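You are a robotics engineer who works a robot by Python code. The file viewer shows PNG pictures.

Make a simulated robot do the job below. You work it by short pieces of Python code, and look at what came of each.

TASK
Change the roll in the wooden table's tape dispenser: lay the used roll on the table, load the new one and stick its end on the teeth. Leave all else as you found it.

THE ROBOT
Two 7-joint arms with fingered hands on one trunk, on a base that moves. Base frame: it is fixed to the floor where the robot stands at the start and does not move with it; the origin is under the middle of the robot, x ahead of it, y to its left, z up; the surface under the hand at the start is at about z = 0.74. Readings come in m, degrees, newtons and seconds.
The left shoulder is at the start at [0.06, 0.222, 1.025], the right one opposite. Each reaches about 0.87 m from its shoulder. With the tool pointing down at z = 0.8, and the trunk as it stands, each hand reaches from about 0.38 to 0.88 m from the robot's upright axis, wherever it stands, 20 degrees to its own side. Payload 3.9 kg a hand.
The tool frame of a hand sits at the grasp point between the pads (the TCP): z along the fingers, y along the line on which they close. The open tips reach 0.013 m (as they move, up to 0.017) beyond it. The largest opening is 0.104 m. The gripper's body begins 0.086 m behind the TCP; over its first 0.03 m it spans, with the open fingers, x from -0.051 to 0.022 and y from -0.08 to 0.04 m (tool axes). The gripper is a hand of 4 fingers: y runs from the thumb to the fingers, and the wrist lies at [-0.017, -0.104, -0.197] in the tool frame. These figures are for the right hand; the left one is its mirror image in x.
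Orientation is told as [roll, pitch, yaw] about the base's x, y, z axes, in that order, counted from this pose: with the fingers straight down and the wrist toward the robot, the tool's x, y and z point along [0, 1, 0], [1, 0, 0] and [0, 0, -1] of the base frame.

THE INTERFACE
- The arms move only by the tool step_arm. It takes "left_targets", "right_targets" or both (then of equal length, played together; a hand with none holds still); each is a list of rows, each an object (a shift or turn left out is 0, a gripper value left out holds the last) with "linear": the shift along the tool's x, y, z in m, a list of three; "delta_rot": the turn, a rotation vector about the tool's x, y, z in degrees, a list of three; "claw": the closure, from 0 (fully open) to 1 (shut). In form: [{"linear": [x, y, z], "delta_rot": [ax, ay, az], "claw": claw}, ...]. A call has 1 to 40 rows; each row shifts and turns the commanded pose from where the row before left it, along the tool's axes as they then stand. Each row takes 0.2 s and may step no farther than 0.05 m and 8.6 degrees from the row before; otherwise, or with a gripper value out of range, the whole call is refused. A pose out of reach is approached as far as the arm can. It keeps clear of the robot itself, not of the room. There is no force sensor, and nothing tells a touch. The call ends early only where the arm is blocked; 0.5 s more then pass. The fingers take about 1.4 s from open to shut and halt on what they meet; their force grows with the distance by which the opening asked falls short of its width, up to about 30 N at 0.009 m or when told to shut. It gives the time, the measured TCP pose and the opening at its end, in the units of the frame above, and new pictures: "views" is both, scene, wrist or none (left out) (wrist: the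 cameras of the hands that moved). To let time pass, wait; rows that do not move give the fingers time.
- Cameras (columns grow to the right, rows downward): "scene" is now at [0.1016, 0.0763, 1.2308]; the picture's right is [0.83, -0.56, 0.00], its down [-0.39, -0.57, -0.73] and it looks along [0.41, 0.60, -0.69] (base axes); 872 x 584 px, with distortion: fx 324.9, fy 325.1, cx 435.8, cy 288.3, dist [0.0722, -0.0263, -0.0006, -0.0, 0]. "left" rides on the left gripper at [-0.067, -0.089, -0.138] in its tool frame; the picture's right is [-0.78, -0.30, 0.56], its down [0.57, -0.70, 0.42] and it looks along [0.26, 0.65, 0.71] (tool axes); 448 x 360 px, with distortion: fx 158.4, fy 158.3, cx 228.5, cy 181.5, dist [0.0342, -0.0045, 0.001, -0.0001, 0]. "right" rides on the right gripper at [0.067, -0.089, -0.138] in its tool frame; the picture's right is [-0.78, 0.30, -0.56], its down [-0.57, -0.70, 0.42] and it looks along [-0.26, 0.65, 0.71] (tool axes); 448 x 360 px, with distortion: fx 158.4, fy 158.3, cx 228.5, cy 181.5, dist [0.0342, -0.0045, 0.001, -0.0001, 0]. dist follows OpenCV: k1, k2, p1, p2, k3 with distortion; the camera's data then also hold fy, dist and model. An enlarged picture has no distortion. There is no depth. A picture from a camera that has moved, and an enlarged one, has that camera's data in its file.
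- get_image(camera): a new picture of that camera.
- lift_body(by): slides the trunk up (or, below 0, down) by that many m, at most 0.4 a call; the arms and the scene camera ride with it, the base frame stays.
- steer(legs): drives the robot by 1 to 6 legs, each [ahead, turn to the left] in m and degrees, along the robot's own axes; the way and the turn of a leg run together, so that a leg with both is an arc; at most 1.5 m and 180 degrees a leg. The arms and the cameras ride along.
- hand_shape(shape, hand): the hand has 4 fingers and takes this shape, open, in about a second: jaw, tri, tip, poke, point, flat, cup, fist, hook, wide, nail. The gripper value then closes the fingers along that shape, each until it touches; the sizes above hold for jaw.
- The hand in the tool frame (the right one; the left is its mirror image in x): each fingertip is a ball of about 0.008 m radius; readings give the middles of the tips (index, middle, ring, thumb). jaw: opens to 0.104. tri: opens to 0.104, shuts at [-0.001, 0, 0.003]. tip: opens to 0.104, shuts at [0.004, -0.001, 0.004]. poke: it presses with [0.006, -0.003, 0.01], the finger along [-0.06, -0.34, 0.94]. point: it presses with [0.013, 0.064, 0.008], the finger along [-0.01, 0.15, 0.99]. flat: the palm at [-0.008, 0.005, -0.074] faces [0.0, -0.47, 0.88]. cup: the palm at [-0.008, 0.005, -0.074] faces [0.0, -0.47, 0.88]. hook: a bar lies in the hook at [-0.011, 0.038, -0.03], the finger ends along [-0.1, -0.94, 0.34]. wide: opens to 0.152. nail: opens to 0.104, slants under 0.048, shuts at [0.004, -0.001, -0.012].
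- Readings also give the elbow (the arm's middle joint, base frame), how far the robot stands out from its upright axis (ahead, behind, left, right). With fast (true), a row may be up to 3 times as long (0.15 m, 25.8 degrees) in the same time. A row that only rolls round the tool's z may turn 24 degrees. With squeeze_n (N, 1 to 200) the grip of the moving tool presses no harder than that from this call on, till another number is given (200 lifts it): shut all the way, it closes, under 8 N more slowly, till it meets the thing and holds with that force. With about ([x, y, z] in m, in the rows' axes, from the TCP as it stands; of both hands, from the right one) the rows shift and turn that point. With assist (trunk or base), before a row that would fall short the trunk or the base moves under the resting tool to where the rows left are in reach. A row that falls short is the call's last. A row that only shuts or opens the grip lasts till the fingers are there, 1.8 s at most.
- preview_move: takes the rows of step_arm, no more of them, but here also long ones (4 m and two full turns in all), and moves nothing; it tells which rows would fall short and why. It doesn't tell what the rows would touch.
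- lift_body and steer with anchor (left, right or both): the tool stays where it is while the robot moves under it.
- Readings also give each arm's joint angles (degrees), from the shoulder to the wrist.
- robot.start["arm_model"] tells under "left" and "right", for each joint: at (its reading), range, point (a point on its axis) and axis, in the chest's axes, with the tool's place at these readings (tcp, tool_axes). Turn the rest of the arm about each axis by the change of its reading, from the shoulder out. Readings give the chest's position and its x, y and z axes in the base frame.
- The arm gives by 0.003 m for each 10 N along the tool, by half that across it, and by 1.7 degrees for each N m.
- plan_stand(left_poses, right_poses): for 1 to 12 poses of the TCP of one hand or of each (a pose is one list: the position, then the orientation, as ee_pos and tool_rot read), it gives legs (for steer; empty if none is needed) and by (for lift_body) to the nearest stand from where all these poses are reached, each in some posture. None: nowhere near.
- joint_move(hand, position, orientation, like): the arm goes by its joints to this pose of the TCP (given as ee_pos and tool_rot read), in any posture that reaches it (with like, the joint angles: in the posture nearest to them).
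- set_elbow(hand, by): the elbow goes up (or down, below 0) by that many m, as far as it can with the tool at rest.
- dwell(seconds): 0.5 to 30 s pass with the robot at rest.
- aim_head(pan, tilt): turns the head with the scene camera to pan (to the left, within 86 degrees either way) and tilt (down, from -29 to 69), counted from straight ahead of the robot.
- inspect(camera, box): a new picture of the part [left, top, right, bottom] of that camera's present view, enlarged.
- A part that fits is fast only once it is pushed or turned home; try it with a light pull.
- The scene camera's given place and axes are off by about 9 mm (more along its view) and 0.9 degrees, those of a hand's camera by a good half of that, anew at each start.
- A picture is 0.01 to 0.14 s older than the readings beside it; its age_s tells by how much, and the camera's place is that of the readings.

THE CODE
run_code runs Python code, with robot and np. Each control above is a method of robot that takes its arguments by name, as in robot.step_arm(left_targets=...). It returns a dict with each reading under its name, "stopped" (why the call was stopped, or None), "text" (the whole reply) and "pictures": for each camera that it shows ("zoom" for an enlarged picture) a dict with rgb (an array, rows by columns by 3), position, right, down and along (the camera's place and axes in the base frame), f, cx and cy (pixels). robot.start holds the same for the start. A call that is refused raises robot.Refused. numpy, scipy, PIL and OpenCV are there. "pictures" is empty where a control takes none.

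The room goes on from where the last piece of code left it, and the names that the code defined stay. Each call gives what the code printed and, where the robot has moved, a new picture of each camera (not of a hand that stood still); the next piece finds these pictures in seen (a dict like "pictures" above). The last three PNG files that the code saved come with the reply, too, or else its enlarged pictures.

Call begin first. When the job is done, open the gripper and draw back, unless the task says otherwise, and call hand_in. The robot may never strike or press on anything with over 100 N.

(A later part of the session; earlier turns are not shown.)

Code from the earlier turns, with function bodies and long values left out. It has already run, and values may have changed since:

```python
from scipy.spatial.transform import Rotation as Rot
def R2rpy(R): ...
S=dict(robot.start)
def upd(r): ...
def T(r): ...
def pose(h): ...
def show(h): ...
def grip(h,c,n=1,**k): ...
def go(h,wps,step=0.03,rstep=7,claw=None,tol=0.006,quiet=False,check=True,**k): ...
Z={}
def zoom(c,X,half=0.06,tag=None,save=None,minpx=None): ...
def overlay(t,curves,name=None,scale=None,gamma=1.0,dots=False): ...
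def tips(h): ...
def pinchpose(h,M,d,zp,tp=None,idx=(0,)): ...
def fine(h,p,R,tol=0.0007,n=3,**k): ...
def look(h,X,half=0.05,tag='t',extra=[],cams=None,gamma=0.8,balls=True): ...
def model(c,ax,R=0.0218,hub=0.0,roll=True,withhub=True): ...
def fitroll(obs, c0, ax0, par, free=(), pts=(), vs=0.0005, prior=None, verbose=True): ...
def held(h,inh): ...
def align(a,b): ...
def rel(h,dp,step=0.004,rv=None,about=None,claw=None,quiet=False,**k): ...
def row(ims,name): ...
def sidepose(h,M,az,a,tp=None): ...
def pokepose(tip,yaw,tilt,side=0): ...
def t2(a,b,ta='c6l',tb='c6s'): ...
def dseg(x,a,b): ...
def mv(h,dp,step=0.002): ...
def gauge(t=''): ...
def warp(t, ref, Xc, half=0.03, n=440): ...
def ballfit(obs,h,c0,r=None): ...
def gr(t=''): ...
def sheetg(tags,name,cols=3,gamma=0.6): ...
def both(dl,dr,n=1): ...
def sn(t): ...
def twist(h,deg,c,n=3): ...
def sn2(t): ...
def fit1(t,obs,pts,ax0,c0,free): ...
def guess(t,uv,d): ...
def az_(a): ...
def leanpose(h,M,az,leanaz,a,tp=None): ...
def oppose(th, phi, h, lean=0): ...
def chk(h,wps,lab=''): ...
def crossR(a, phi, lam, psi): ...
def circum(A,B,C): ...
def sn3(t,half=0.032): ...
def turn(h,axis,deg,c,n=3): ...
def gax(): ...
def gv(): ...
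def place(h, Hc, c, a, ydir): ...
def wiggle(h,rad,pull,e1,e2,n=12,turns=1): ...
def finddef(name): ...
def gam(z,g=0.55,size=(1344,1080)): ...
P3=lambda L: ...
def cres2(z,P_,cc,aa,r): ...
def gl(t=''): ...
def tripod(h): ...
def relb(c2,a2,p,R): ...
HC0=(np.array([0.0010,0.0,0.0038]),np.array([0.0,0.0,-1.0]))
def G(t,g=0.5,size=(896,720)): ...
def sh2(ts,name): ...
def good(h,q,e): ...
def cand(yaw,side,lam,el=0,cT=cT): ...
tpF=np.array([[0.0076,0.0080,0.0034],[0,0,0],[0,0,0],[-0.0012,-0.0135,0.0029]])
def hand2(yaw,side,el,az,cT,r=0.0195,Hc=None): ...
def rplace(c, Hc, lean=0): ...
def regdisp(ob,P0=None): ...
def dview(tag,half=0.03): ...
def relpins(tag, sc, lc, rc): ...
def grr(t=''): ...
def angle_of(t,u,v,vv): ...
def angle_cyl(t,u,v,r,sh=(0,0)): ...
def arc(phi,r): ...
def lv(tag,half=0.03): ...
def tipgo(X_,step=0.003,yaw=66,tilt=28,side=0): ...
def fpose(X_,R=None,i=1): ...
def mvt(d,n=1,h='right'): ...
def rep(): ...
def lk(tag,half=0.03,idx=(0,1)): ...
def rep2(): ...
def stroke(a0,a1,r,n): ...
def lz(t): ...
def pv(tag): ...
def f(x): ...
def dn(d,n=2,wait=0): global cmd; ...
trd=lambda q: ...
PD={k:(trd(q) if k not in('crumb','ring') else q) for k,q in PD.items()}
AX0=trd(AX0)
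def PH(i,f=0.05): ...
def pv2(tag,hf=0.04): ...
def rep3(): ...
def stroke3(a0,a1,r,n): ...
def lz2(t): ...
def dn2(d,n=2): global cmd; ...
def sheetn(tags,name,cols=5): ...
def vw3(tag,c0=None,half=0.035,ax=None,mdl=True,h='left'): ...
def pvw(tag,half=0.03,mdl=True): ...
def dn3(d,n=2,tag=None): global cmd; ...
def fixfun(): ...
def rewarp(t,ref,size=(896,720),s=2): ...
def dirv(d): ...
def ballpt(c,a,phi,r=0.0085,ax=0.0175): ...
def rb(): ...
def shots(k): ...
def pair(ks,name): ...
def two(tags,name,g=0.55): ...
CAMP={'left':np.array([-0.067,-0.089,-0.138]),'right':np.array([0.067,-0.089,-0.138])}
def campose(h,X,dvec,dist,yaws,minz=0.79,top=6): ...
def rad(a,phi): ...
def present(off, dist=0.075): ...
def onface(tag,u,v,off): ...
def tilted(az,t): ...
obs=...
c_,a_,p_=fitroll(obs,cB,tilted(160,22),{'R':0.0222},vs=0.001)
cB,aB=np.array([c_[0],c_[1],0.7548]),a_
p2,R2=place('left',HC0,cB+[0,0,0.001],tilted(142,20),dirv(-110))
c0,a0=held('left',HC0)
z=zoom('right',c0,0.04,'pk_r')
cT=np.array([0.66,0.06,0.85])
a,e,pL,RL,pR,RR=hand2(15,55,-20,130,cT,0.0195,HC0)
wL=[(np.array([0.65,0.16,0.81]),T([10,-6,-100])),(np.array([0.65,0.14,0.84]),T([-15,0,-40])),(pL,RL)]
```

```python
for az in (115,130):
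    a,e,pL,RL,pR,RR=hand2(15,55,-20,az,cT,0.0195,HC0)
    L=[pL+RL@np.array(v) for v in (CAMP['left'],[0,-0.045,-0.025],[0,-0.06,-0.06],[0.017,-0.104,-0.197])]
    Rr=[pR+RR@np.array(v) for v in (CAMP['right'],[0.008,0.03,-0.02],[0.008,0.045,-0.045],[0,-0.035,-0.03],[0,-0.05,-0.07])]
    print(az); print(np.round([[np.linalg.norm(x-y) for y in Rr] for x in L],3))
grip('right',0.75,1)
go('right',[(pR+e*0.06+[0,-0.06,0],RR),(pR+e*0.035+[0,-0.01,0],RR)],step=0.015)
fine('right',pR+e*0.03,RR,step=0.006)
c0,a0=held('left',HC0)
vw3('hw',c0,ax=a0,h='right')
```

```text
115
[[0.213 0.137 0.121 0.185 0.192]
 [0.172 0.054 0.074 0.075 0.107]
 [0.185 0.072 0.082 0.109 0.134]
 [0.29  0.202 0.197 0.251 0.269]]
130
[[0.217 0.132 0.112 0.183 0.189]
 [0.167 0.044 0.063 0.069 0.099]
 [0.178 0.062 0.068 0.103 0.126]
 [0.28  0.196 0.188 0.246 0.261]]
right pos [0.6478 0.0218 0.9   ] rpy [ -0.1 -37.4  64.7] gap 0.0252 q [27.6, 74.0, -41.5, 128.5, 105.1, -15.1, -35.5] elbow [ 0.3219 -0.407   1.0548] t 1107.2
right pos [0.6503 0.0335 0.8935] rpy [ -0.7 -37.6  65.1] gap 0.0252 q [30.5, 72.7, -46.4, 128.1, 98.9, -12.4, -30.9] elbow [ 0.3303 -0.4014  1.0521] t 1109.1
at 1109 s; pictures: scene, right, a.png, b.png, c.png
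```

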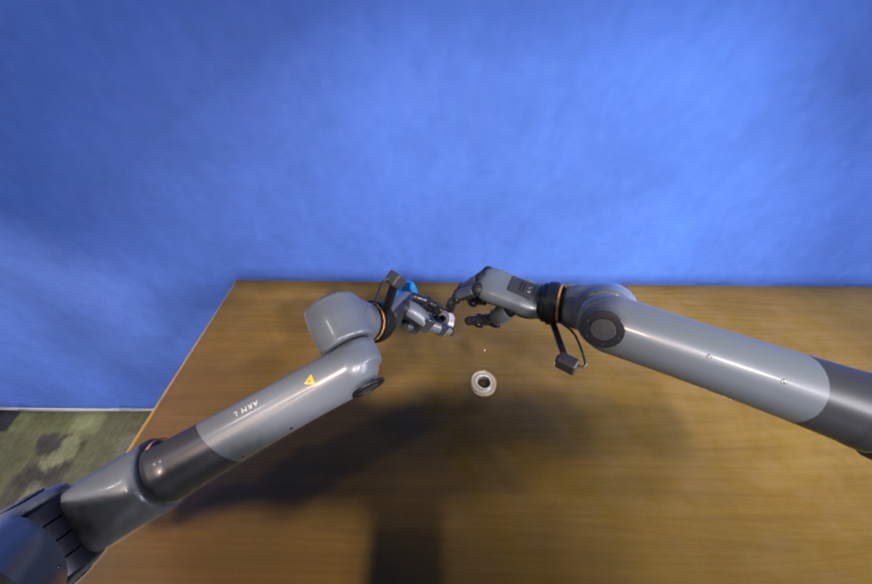

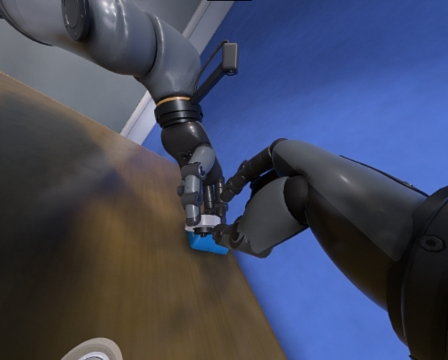

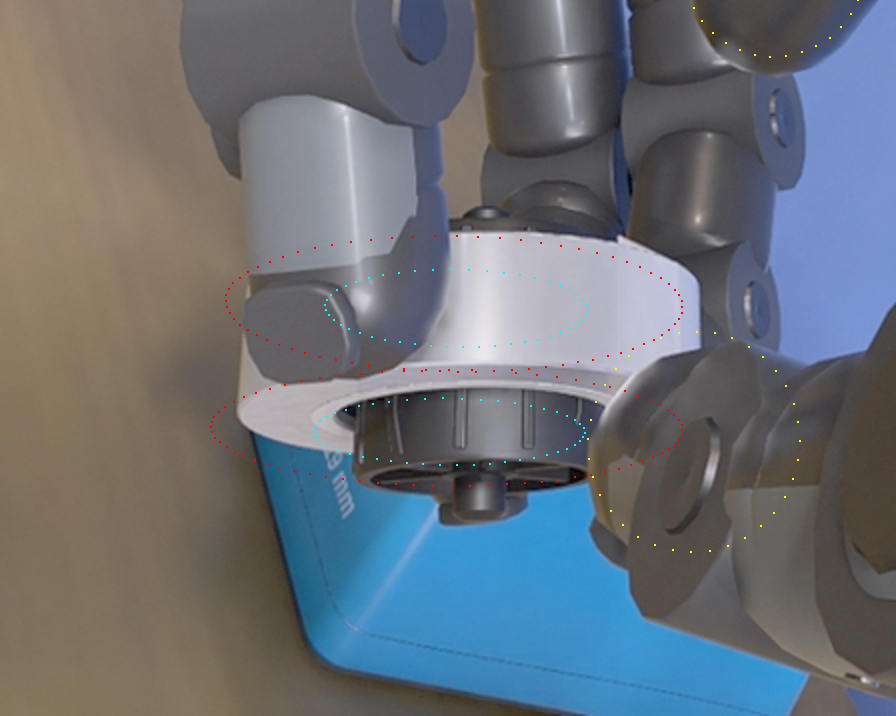

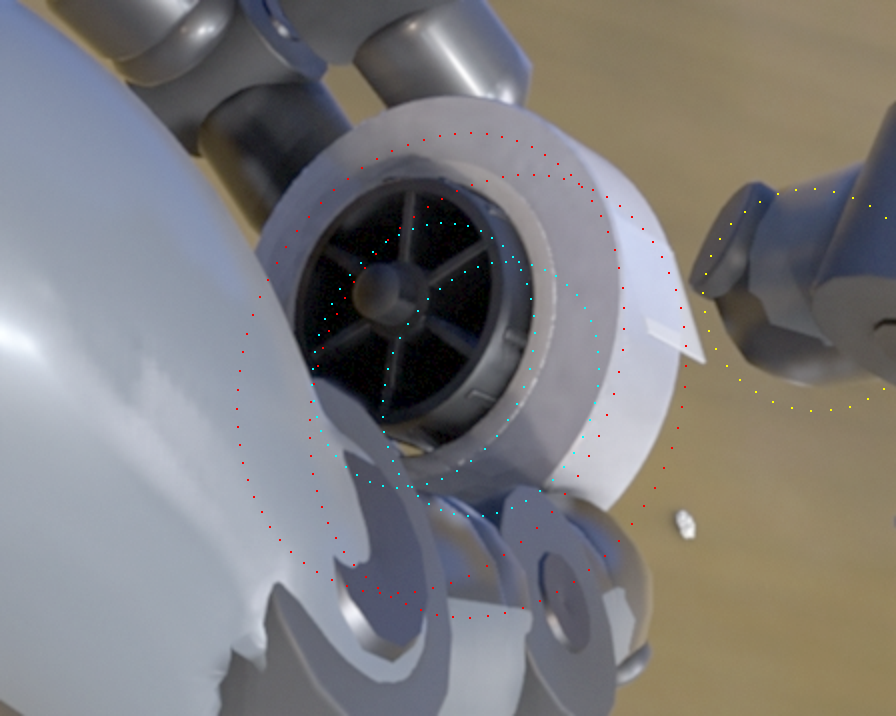

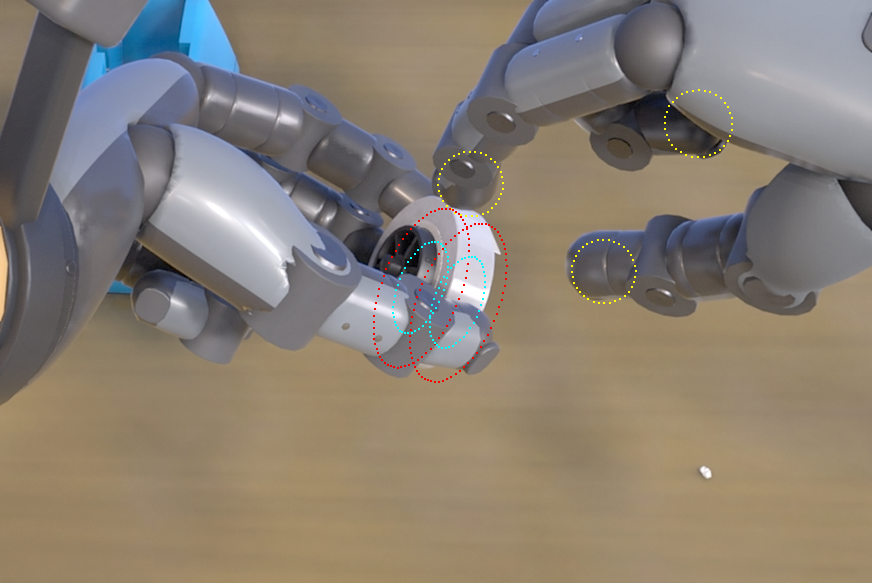

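```python
obs=[('hwl','0.006','R',[(460,96),(540,115),(600,180),(622,280),(605,390),(555,480),(380,112),(300,175),(258,260)]),
     ('hwl','-0.006','R',[(620,175),(660,230),(676,370),(655,440),(612,505)]),
     ('hwr','0.006','R',[(470,231),(560,233),(650,252),(695,280)]),
     ('hwr','-0.006','R',[(238,410),(270,435),(340,450),(275,385),(440,364),(520,365),(590,372)])]
c_,a_,p_=fitroll(obs,c0,a0,{'R':0.0222},vs=0.001,pts=[('hwr','-0.0152',(481,510)),('hwl','0.0136',(375,292))])
print('angle',np.degrees(np.arccos(a_@a0)))
pL_,RL_=pose('left'); HU=(RL_.T@(c_-pL_),RL_.T@a_); print(HU)
overlay('hwr',model(c_,a_,0.0222,hub=-0.0008),'a.png',gamma=0.6); overlay('hwl',model(c_,a_,0.0222,hub=-0.0008),'b.png',gamma=0.6)
```

```text
c [0.6612 0.0616 0.8495] ax [-0.0732  0.8199  0.5678] {} rms 1.63 sd [0.77 0.85 0.79 0.25 0.26] {'hwl': array([ 0.3, -0.9, -0.2]), 'hwr': array([-0.3,  0.9,  0.2])}
angle 3.3559975440527947
(array([-0.    ,  0.0033,  0.0021]), array([-0.0088, -0.0579, -0.9983]))
at 1109 s; pictures: a.png, b.png
```

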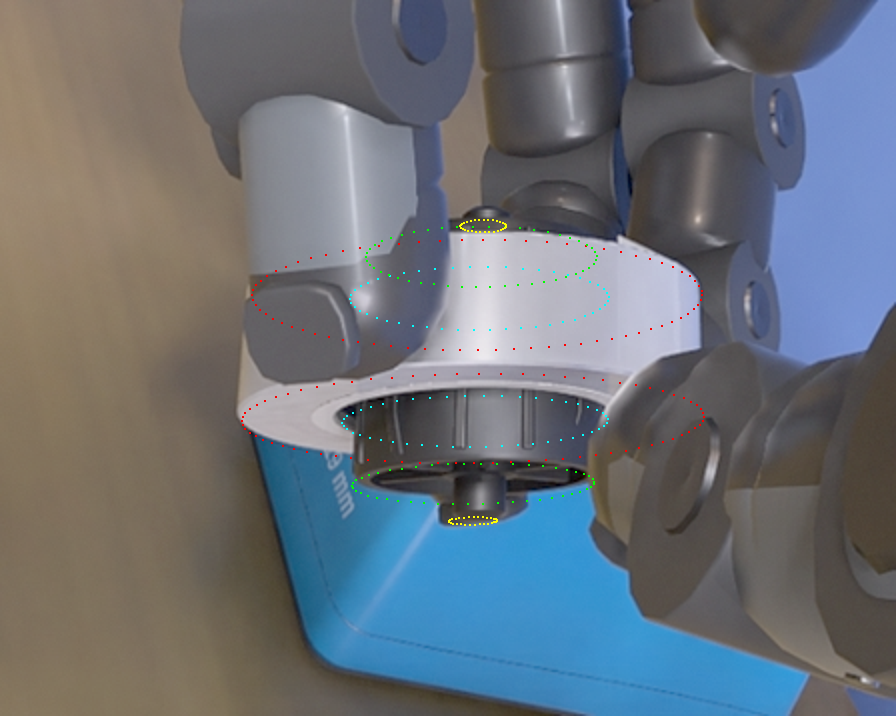

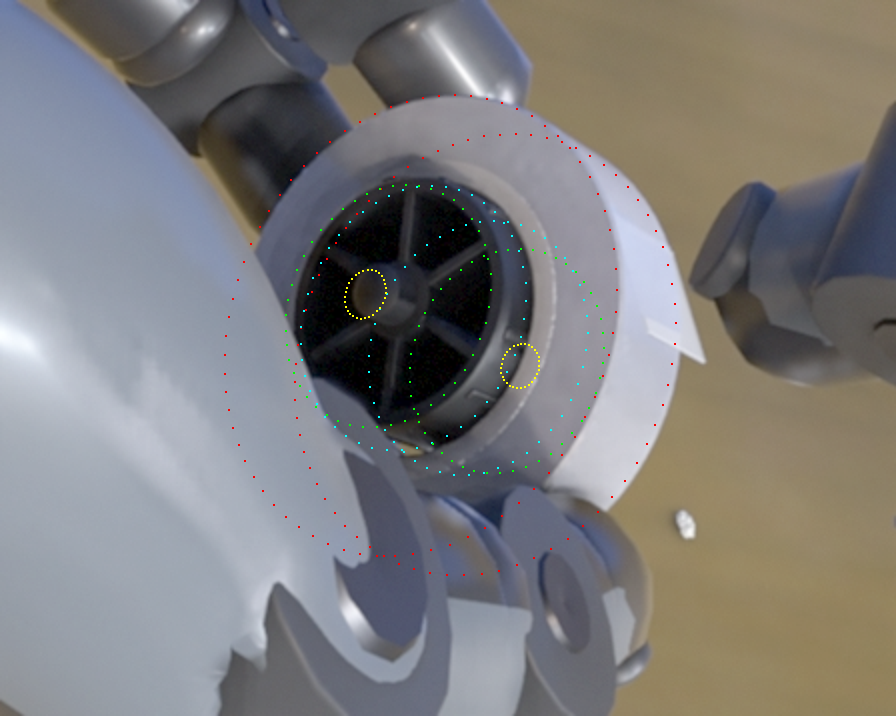

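```python
cH=c_+np.array([-0.0003,0.0007,0.0002]); e=e-a_*(e@a_); e/=np.linalg.norm(e)
pR,RR=pinchpose('right',cH+e*0.020,a_,-e,tp=tpF)
fine('right',pR+e*0.015,RR,step=0.005)
fine('right',pR,RR,step=0.004)
print([(round(float((t-cH)@a_),4),round(float((t-cH)@e),4)) for t in tips('right')[[0,3]]])
vw3('hw',cH,ax=a_,h='right')
```

```text
right pos [0.654  0.0391 0.882 ] rpy [ -0.6 -39.5  67.5] gap 0.0252 q [25.5, 66.2, -39.9, 123.8, 108.4, -18.6, -44.7] elbow [ 0.3303 -0.39    1.0163] t 1111.5
right pos [0.6597 0.0494 0.87  ] rpy [ -1.4 -39.4  68. ] gap 0.0253 q [27.2, 63.8, -42.7, 121.7, 105.7, -17.9, -44.2] elbow [ 0.3361 -0.3798  1.0132] t 1113.8
[(0.0235, 0.0201), (-0.0188, 0.0209)]
at 1114 s; pictures: scene, right, a.png, b.png, c.png
```

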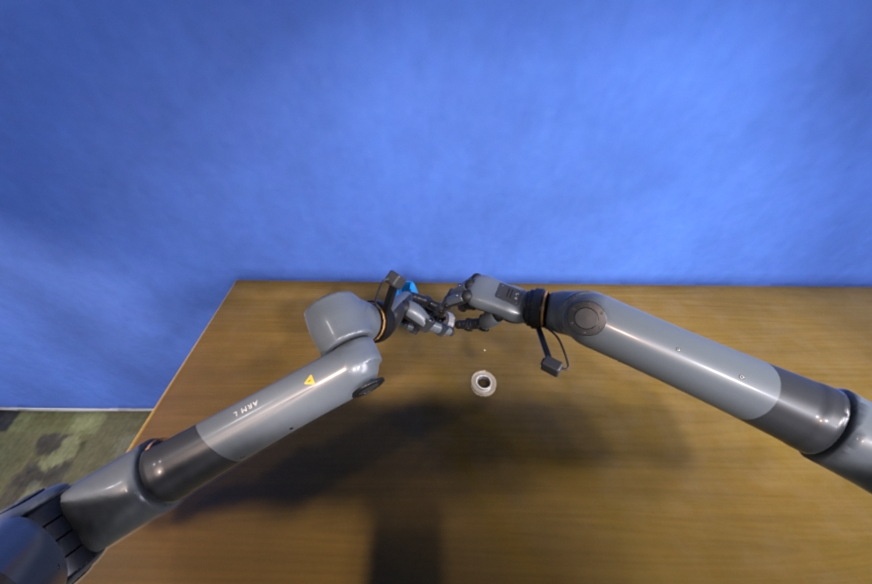

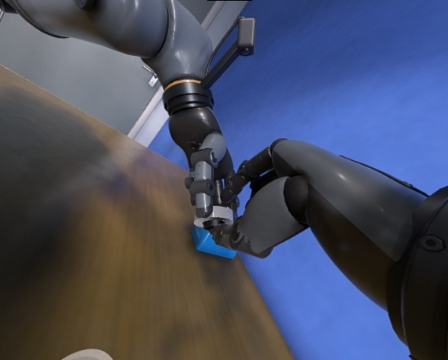

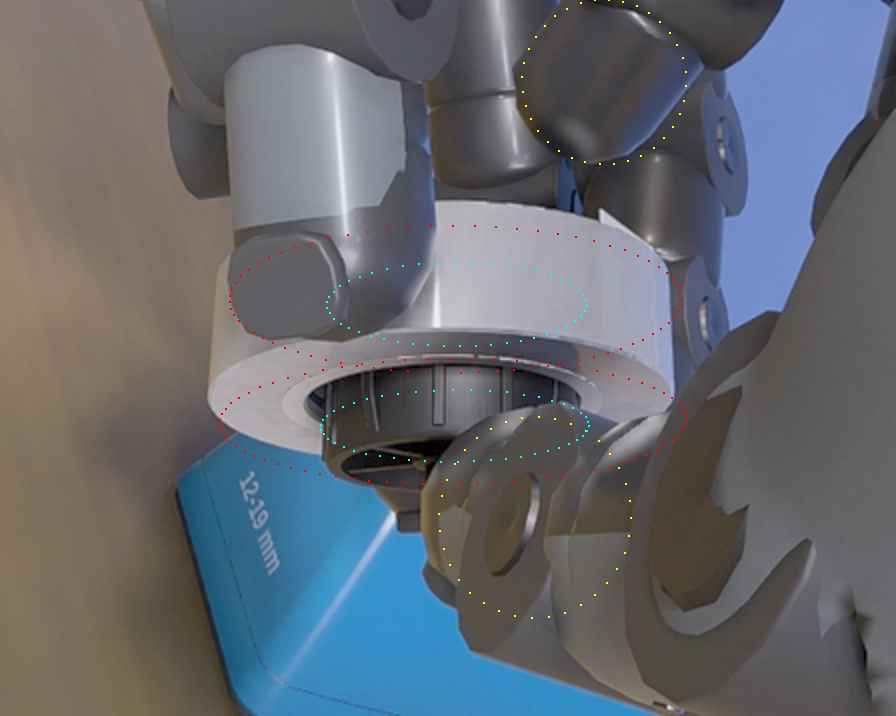

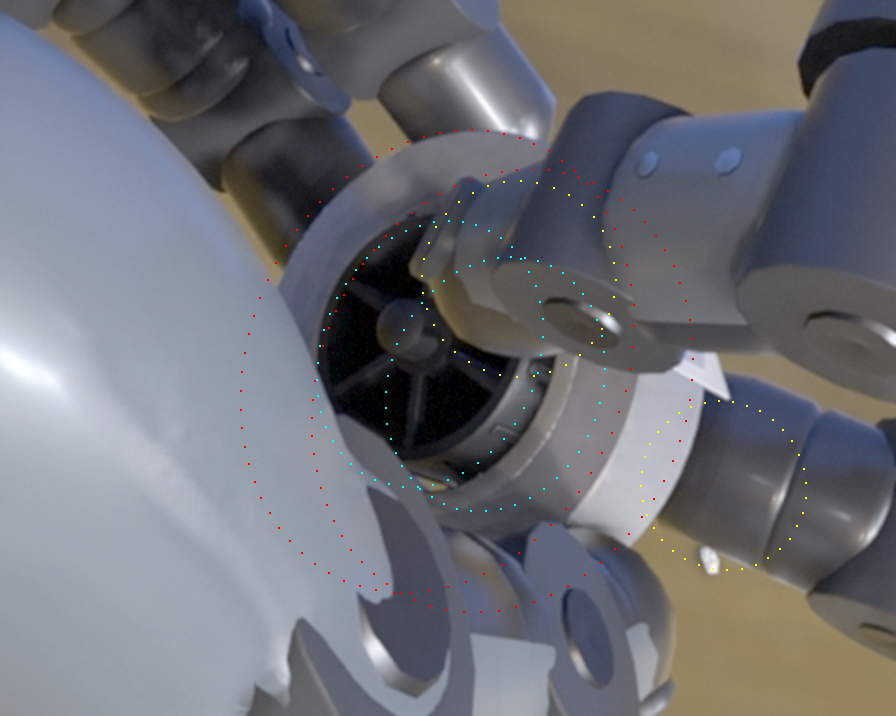

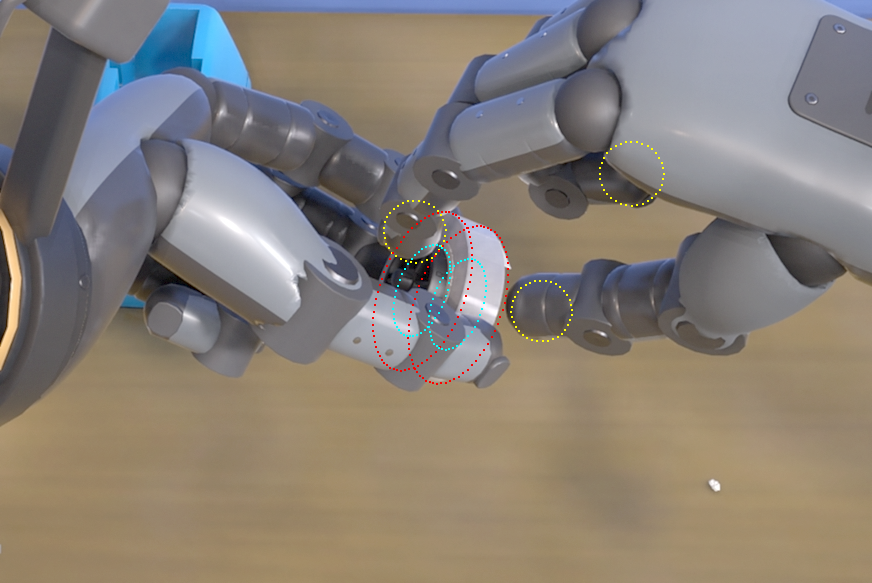

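```python
mvt(a_*0.0012,1)
grip('right',1.0,1,squeeze_n=11); print(S['right_fingertips'])
vw3('hw',cH,ax=a_,h='right',mdl=False)
```

```text
[[0.009, 0.0103, 0.0033], [-0.0112, -0.0026, -0.0478], [-0.0305, -0.0073, -0.0564], [-0.0002, -0.014, 0.0018]]
at 1116 s; pictures: scene, right, a.png, b.png, c.png
```

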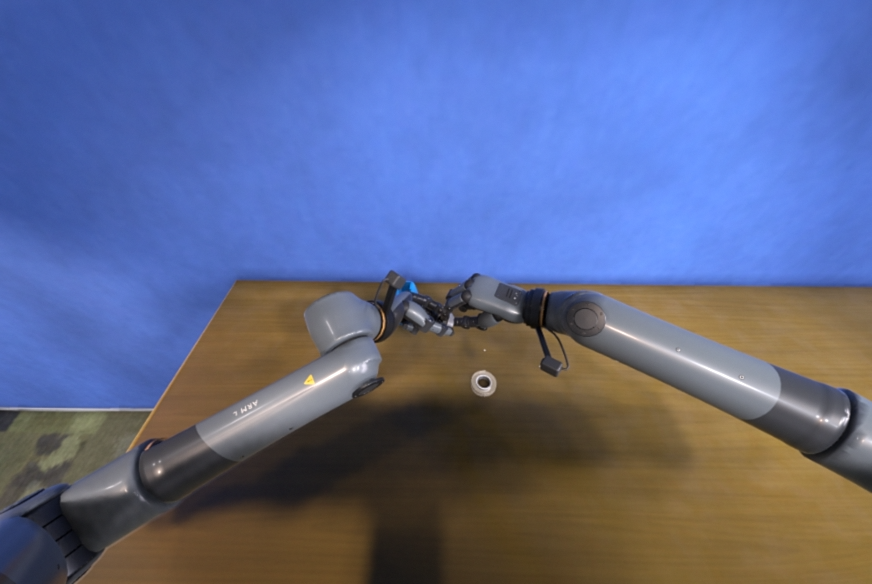

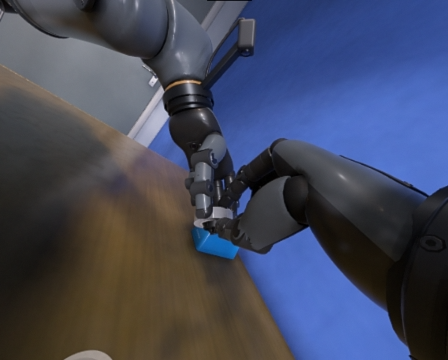

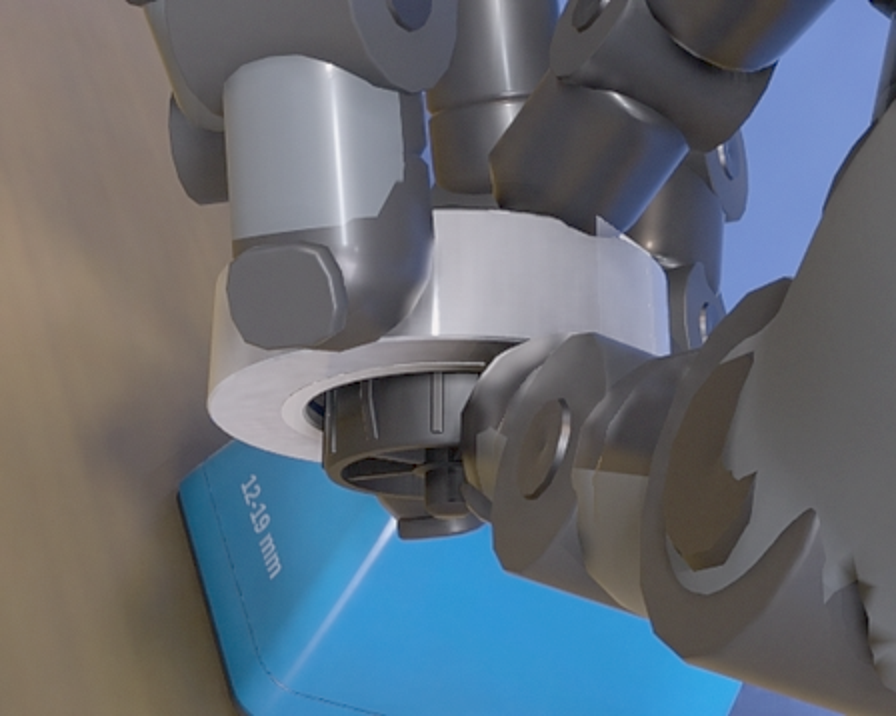

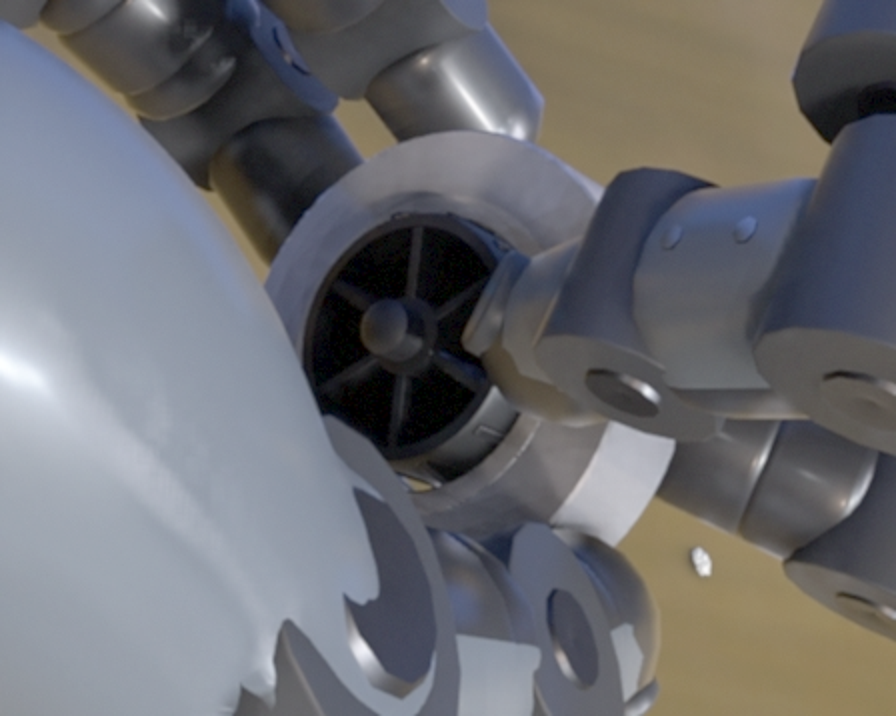

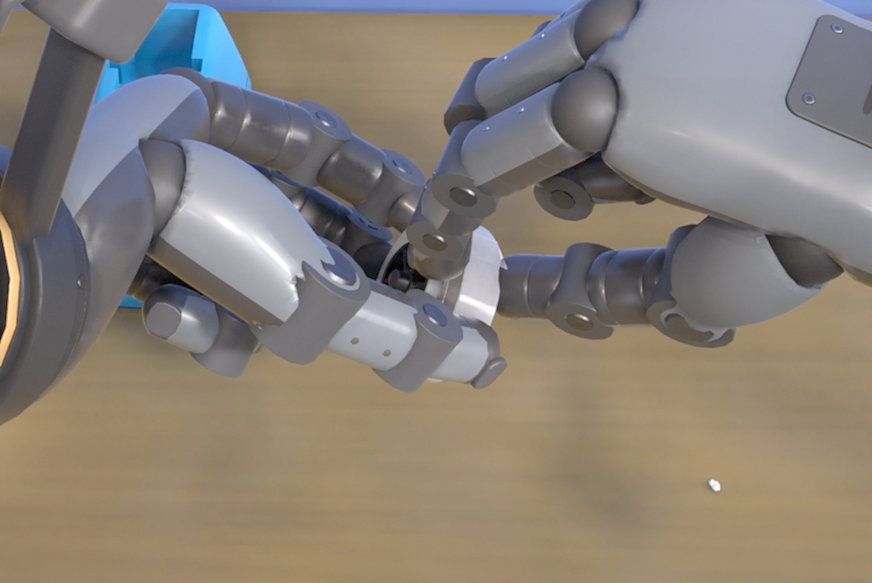

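```python
upd(robot.dwell(seconds=0.6)); print(S['right_fingertips']); show('right')
pR_,RR_=pose('right'); HRt=(RR_.T@(cH+a_*0.0015-pR_),RR_.T@a_); print(HRt)
grip('left',0.5,1); print(S['right_fingertips'])
grip('left',0.40,1)
pL_,RL_=pose('left')
go('left',[(pL_+a_*0.045-e*0.012,RL_)],step=0.006)
c0,a0=held('right',HRt)
vw3('hw',c0,ax=a0,h='right')
```

```text
[[0.0067, 0.0079, 0.0038], [-0.0105, -0.0032, -0.0543], [-0.0297, -0.0057, -0.0608], [-0.001, -0.0147, 0.0036]]
right pos [0.6604 0.0489 0.8697] rpy [ -1.2 -39.3  67.9] gap 0.0078 q [27.3, 64.0, -42.9, 122.0, 105.3, -17.6, -43.6] elbow [ 0.3362 -0.3807  1.0137] t 1116.1
(array([ 0.0056, -0.0015,  0.0234]), array([0.3767, 0.9262, 0.0164]))
[[0.0067, 0.0079, 0.0038], [-0.0107, -0.0014, -0.0575], [-0.0293, -0.0039, -0.064], [-0.001, -0.0147, 0.0036]]
left pos [0.6603 0.1083 0.8698] rpy [-54.8  19.8  15.1] gap 0.0601 q [17.2, 47.8, -39.7, 128.1, 32.7, -53.3, 106.1] elbow [0.3104 0.4994 0.9365] t 1120.7
at 1121 s; pictures: scene, right, left, a.png, b.png, c.png
```

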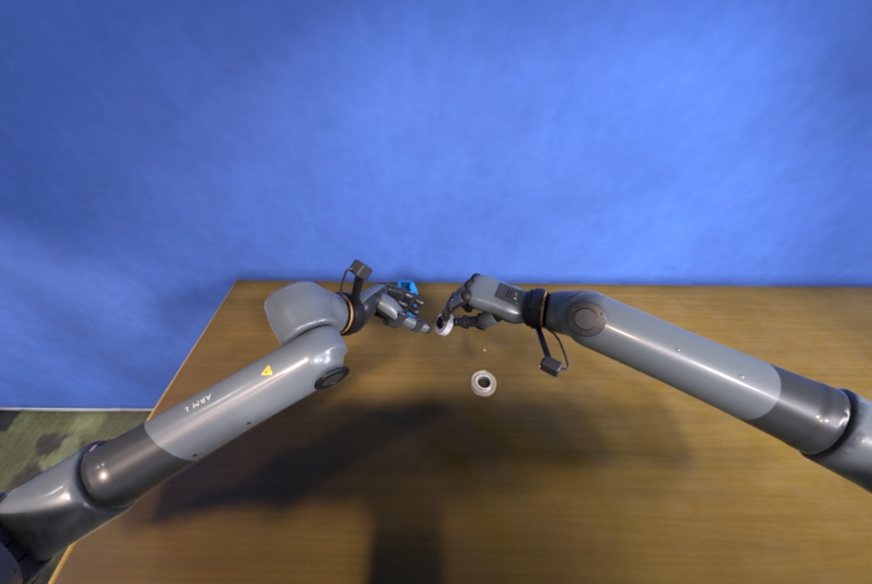

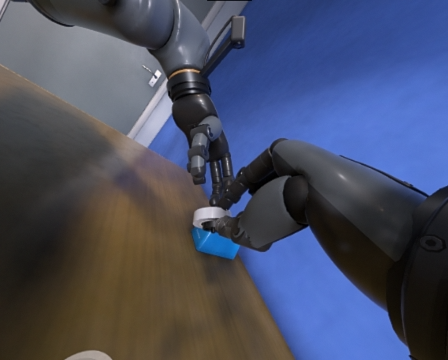

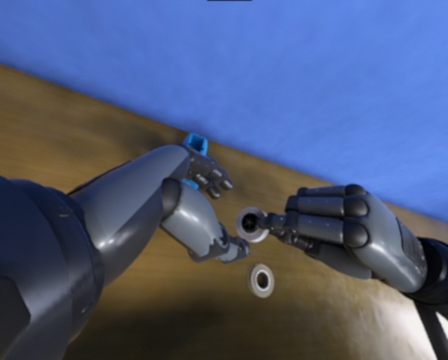

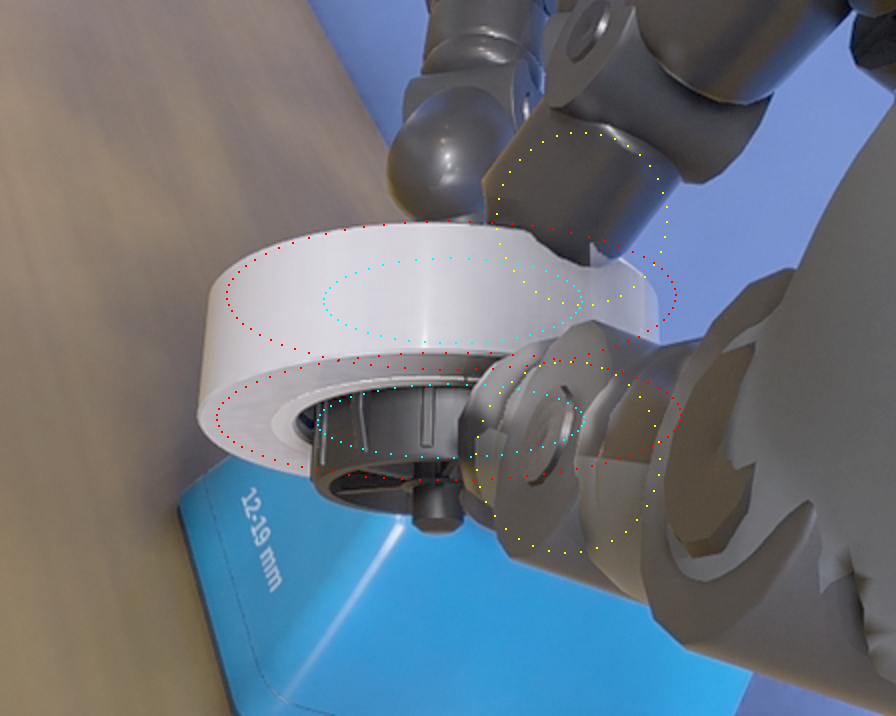

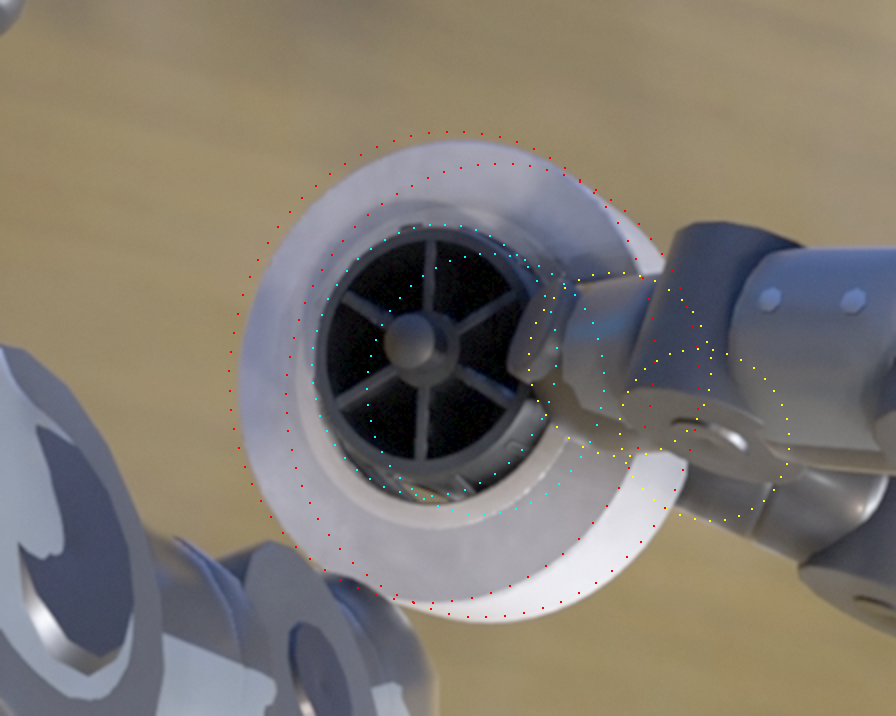

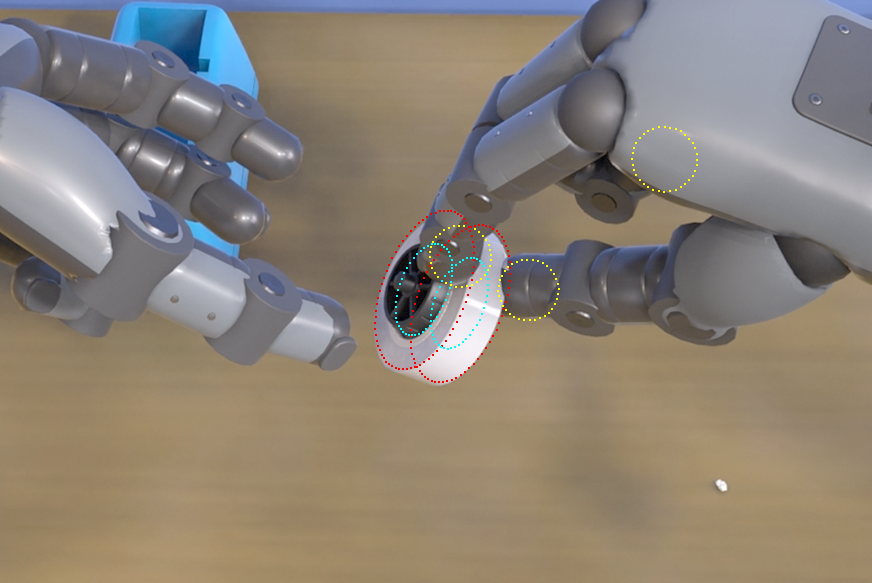

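```python
for t in ['l0s','l1s','l2s','l4s','l4l','sp0l','j3','sq9r','x1_s']:
    z=Z[t]; print(t,'L',np.round(z['L'][0],4),np.round(R2rpy(z['L'][1]),0),'R',np.round(z['R'][0],4),np.round(R2rpy(z['R'][1]),0))
print(PD)
pLc,RLc=Z['l4l']['L']
HRt=(np.array([0.0047,-0.0028,0.0238]),HRt[1])
pP,RP=rplace(AX0+[0,0,0.05],HRt); print(pP,R2rpy(RP))
wL=[(np.array([0.66,0.20,0.87]),T([-35,5,-5])),(np.array([0.72,0.29,0.85]),RLc),(pLc,RLc)]
chk('left',wL)
wR=[(np.array([0.72,0.10,0.87]),T([0,-20,68])),(pP,RP)]
chk('right',wR+[(pP-[0,0,0.05],RP)])
```

```text
l0s L [0.7893 0.2753 0.7961] [ -0. -25. -70.] R [0.8098 0.1615 0.8499] [ 1. -3. 69.]
l1s L [0.7892 0.2751 0.7962] [ -0. -25. -70.] R [0.8134 0.1533 0.825 ] [ 1. -3. 71.]
l2s L [0.7892 0.2751 0.7962] [ -0. -25. -70.] R [0.8151 0.1545 0.8145] [ 1. -2. 70.]
l4s L [0.7891 0.2751 0.7964] [ -0. -25. -70.] R [0.8121 0.1566 0.8462] [ 1. -2. 70.]
l4l L [0.7891 0.2751 0.7964] [ -0. -25. -70.] R [0.8121 0.1566 0.8462] [ 1. -2. 70.]
sp0l L [0.7892 0.2751 0.7962] [ -0. -25. -70.] R [0.8001 0.1633 0.8107] [ -0. -28.  66.]
j3 L [0.7634 0.3107 0.7956] [ -0. -42. -58.] R [0.7763 0.143  0.7243] [ 10. -31.  74.]
sq9r L [0.7652 0.3109 0.7948] [ -0. -42. -58.] R [0.7816 0.1414 0.8707] [  0. -20.  78.]
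x1_s L [0.7848 0.2849 0.8016] [ -0. -26. -68.] R [0.8113 0.1526 0.8025] [ 1. -2. 69.]
{'A': array([0.8364, 0.1631, 0.7849]), 'B': array([0.8358, 0.1395, 0.7848]), 'FL': array([0.7537, 0.1654, 0.7817]), 'FR': array([0.7531, 0.1431, 0.7812]), 'SLb': array([0.8107, 0.1679, 0.7875]), 'SLf': array([0.805 , 0.1681, 0.7872]), 'SRb': array([0.8096, 0.1366, 0.7874]), 'SRf': array([0.804 , 0.1369, 0.7869]), 'crumb': array([ 0.6749, -0.0266,  0.7411]), 'ring': array([0.5648, 0.013 , 0.7519])}
[0.8128 0.1529 0.8495] [ 0.3547 -0.872  67.8641]
 left [ 35.  43. -24.  73. 106. -63. -67.] err 0.0 elb [0.39 0.48 0.97] maxflex 128.0 min|q6| 40.0
 right [ 68.  20. -62.  60.  83. -51. -24.] err 0.0 elb [ 0.5  -0.15  1.04] maxflex 116.0 min|q6| 26.0
at 1121 s; pictures: none, as the robot has not moved
```

```python
Qd=Rot.from_euler('z',-1.9,degrees=True).as_matrix()
def rpl(c,Hc,lean=0):
    p,R=rplace(c,Hc,lean); R=Qd@R; return np.array(c)-R@Hc[0],R
pLc=np.array([0.785,0.285,0.797])
wL=[(np.array([0.66,0.20,0.87]),T([-35,5,-5])),(np.array([0.72,0.29,0.85]),RLc),(pLc,RLc)]
go('left',wL,step=0.02,rstep=6)
pP,RP=rpl(AX0+[0,0,0.05],HRt)
go('right',[(np.array([0.72,0.10,0.87]),T([0,-20,68])),(pP,RP)],step=0.012,rstep=5)
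pP,RP=rpl(AX0+[0,0,0.026],HRt)
fine('right',pP,RP,step=0.005)
dview('d1')
```

```text
left pos [0.7843 0.2841 0.7961] rpy [ -0.5 -24.8 -69.3] gap 0.0604 q [36.7, 48.3, -29.1, 73.4, 113.3, -59.9, -68.8] elbow [0.3944 0.489  0.9864] t 1125.8
right pos [0.8136 0.1553 0.8496] rpy [ 0.7 -0.6 66.2] gap 0.0076 q [74.6, 25.8, -68.0, 66.1, 89.0, -50.9, -16.6] elbow [ 0.5117 -0.1716  1.0752] t 1129.7
right pos [0.8118 0.153  0.8263] rpy [ 0.7 -0.7 66.1] gap 0.0076 q [72.7, 24.9, -68.5, 65.5, 87.6, -49.1, -17.1] elbow [ 0.5085 -0.1714  1.0649] t 1132.2
at 1132 s; pictures: scene, right, left, a.png, b.png, c.png
```

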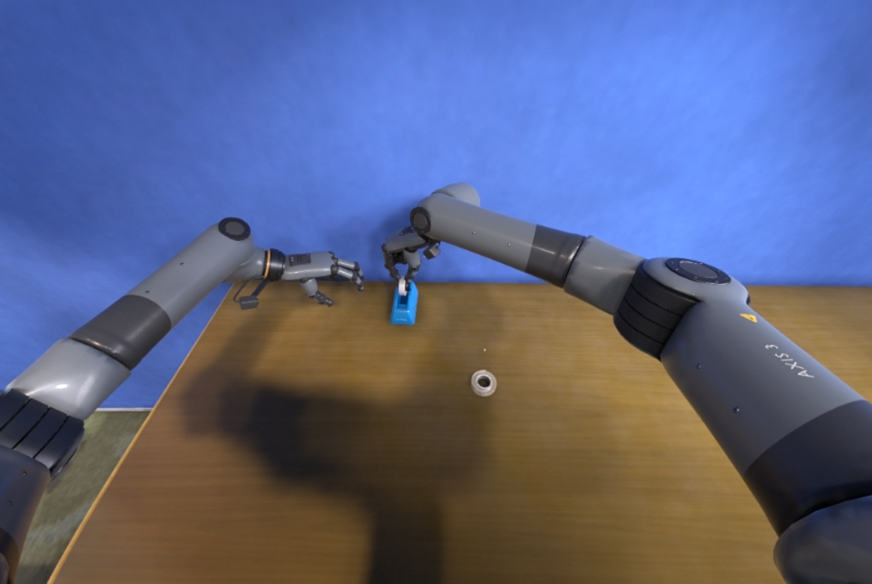

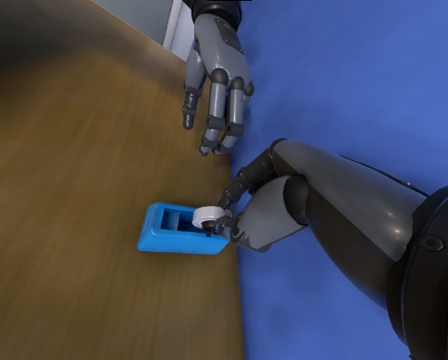

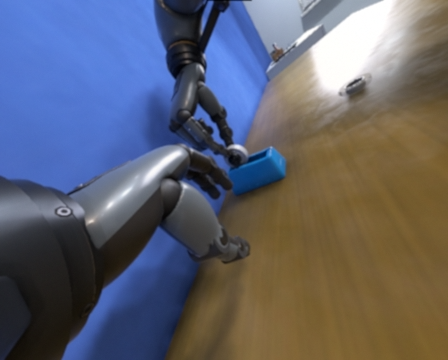

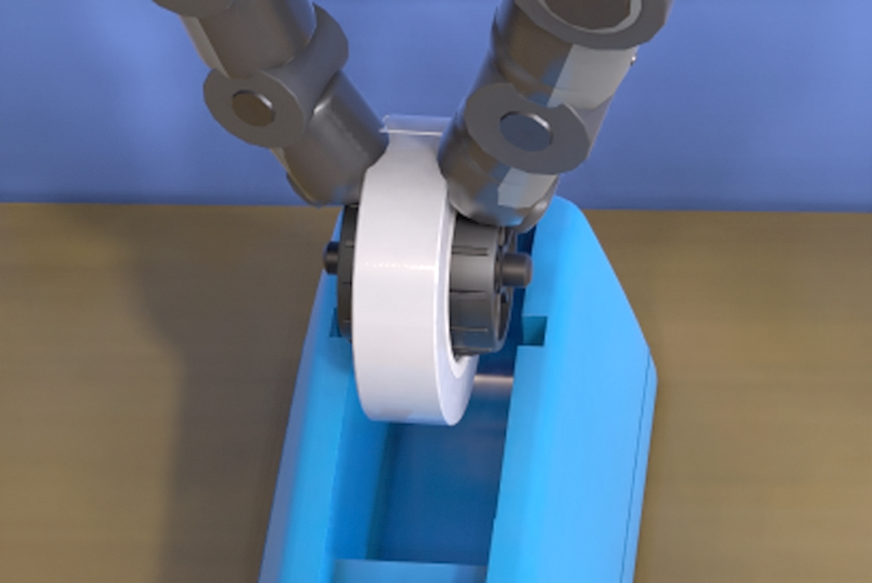

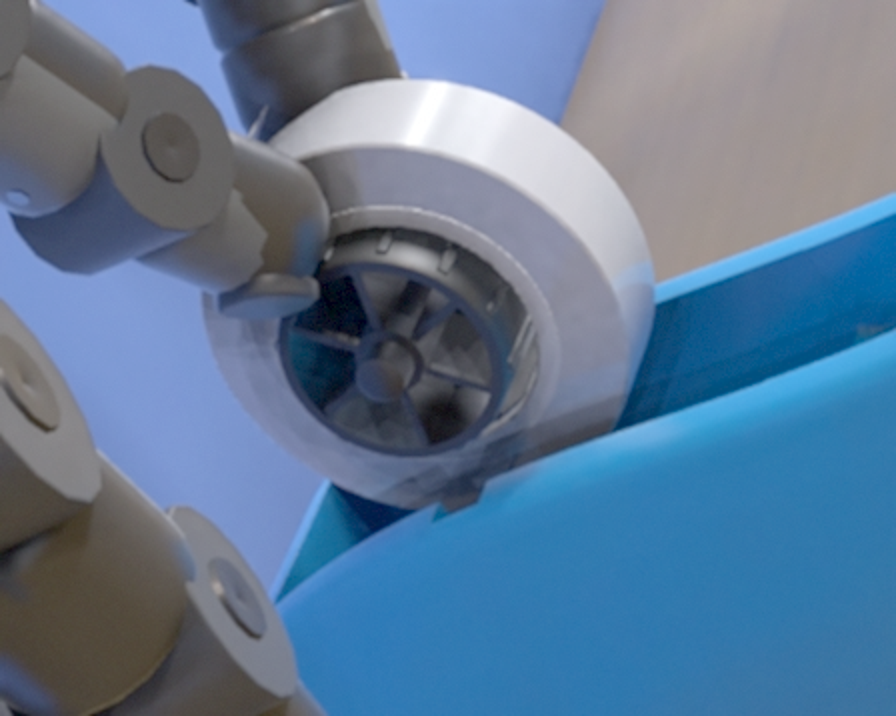

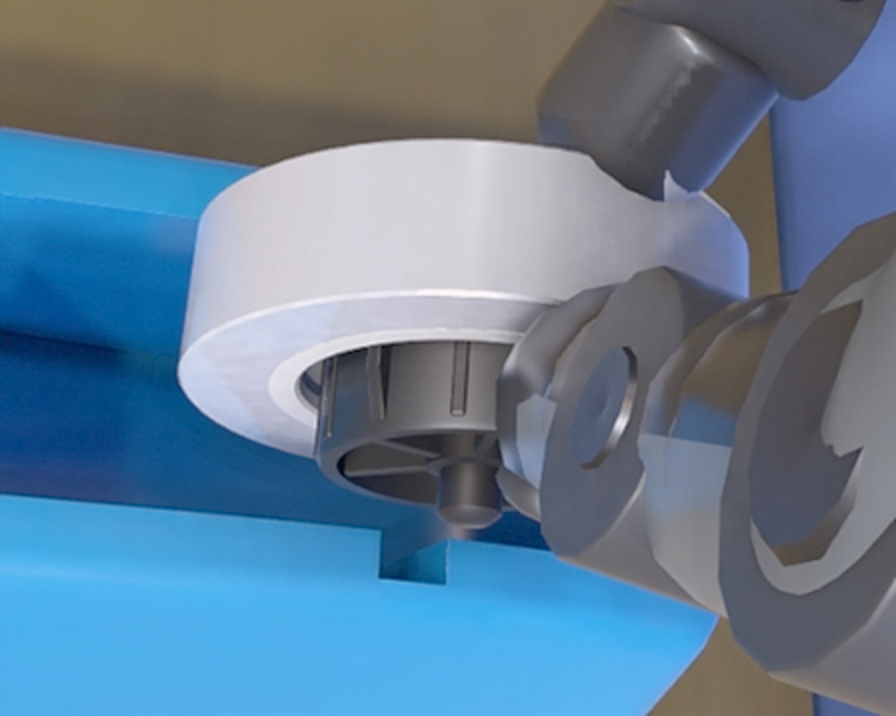

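```python
A,B=relpins('d1',{'L':(325,258),'R':(529,270),'SLb':(335,308),'SLf':(330,337),'SRb':(547,317),'SRf':(544,347)},
 {'L':(378,380),'SLb':(435,520),'SLf':(478,503)},{'R':(468,515),'SRf':(380,577),'SRb':(446,585)})
```

```text
left pin [-2.5 -0.1 16.1] right pin [-4.2  1.5 17.1] mid [-3.4  0.7 16.6] err 0.0 0.1 len 29.8
at 1132 s; pictures: none, as the robot has not moved
```

```python
mid=(A+B)/2
rel('right',[0.0034,-0.0007,0],step=0.003,rv=[0,0,2.6],about=mid)
mvt([0,0,-0.0105],4); show('right')
dview('d2')
```

```text
right pos [0.8141 0.1543 0.8269] rpy [ 0.6 -0.8 68.8] gap 0.0073 q [73.1, 23.1, -67.0, 61.5, 90.5, -51.0, -23.3] elbow [ 0.5116 -0.1612  1.0659] t 1133.0
right pos [0.8132 0.1545 0.8223] rpy [ 0.7 -1.1 68.9] gap 0.0073 q [72.6, 22.6, -66.9, 60.8, 90.4, -50.5, -23.9] elbow [ 0.5098 -0.1584  1.0636] t 1134.1
at 1134 s; pictures: scene, right, a.png, b.png, c.png
```

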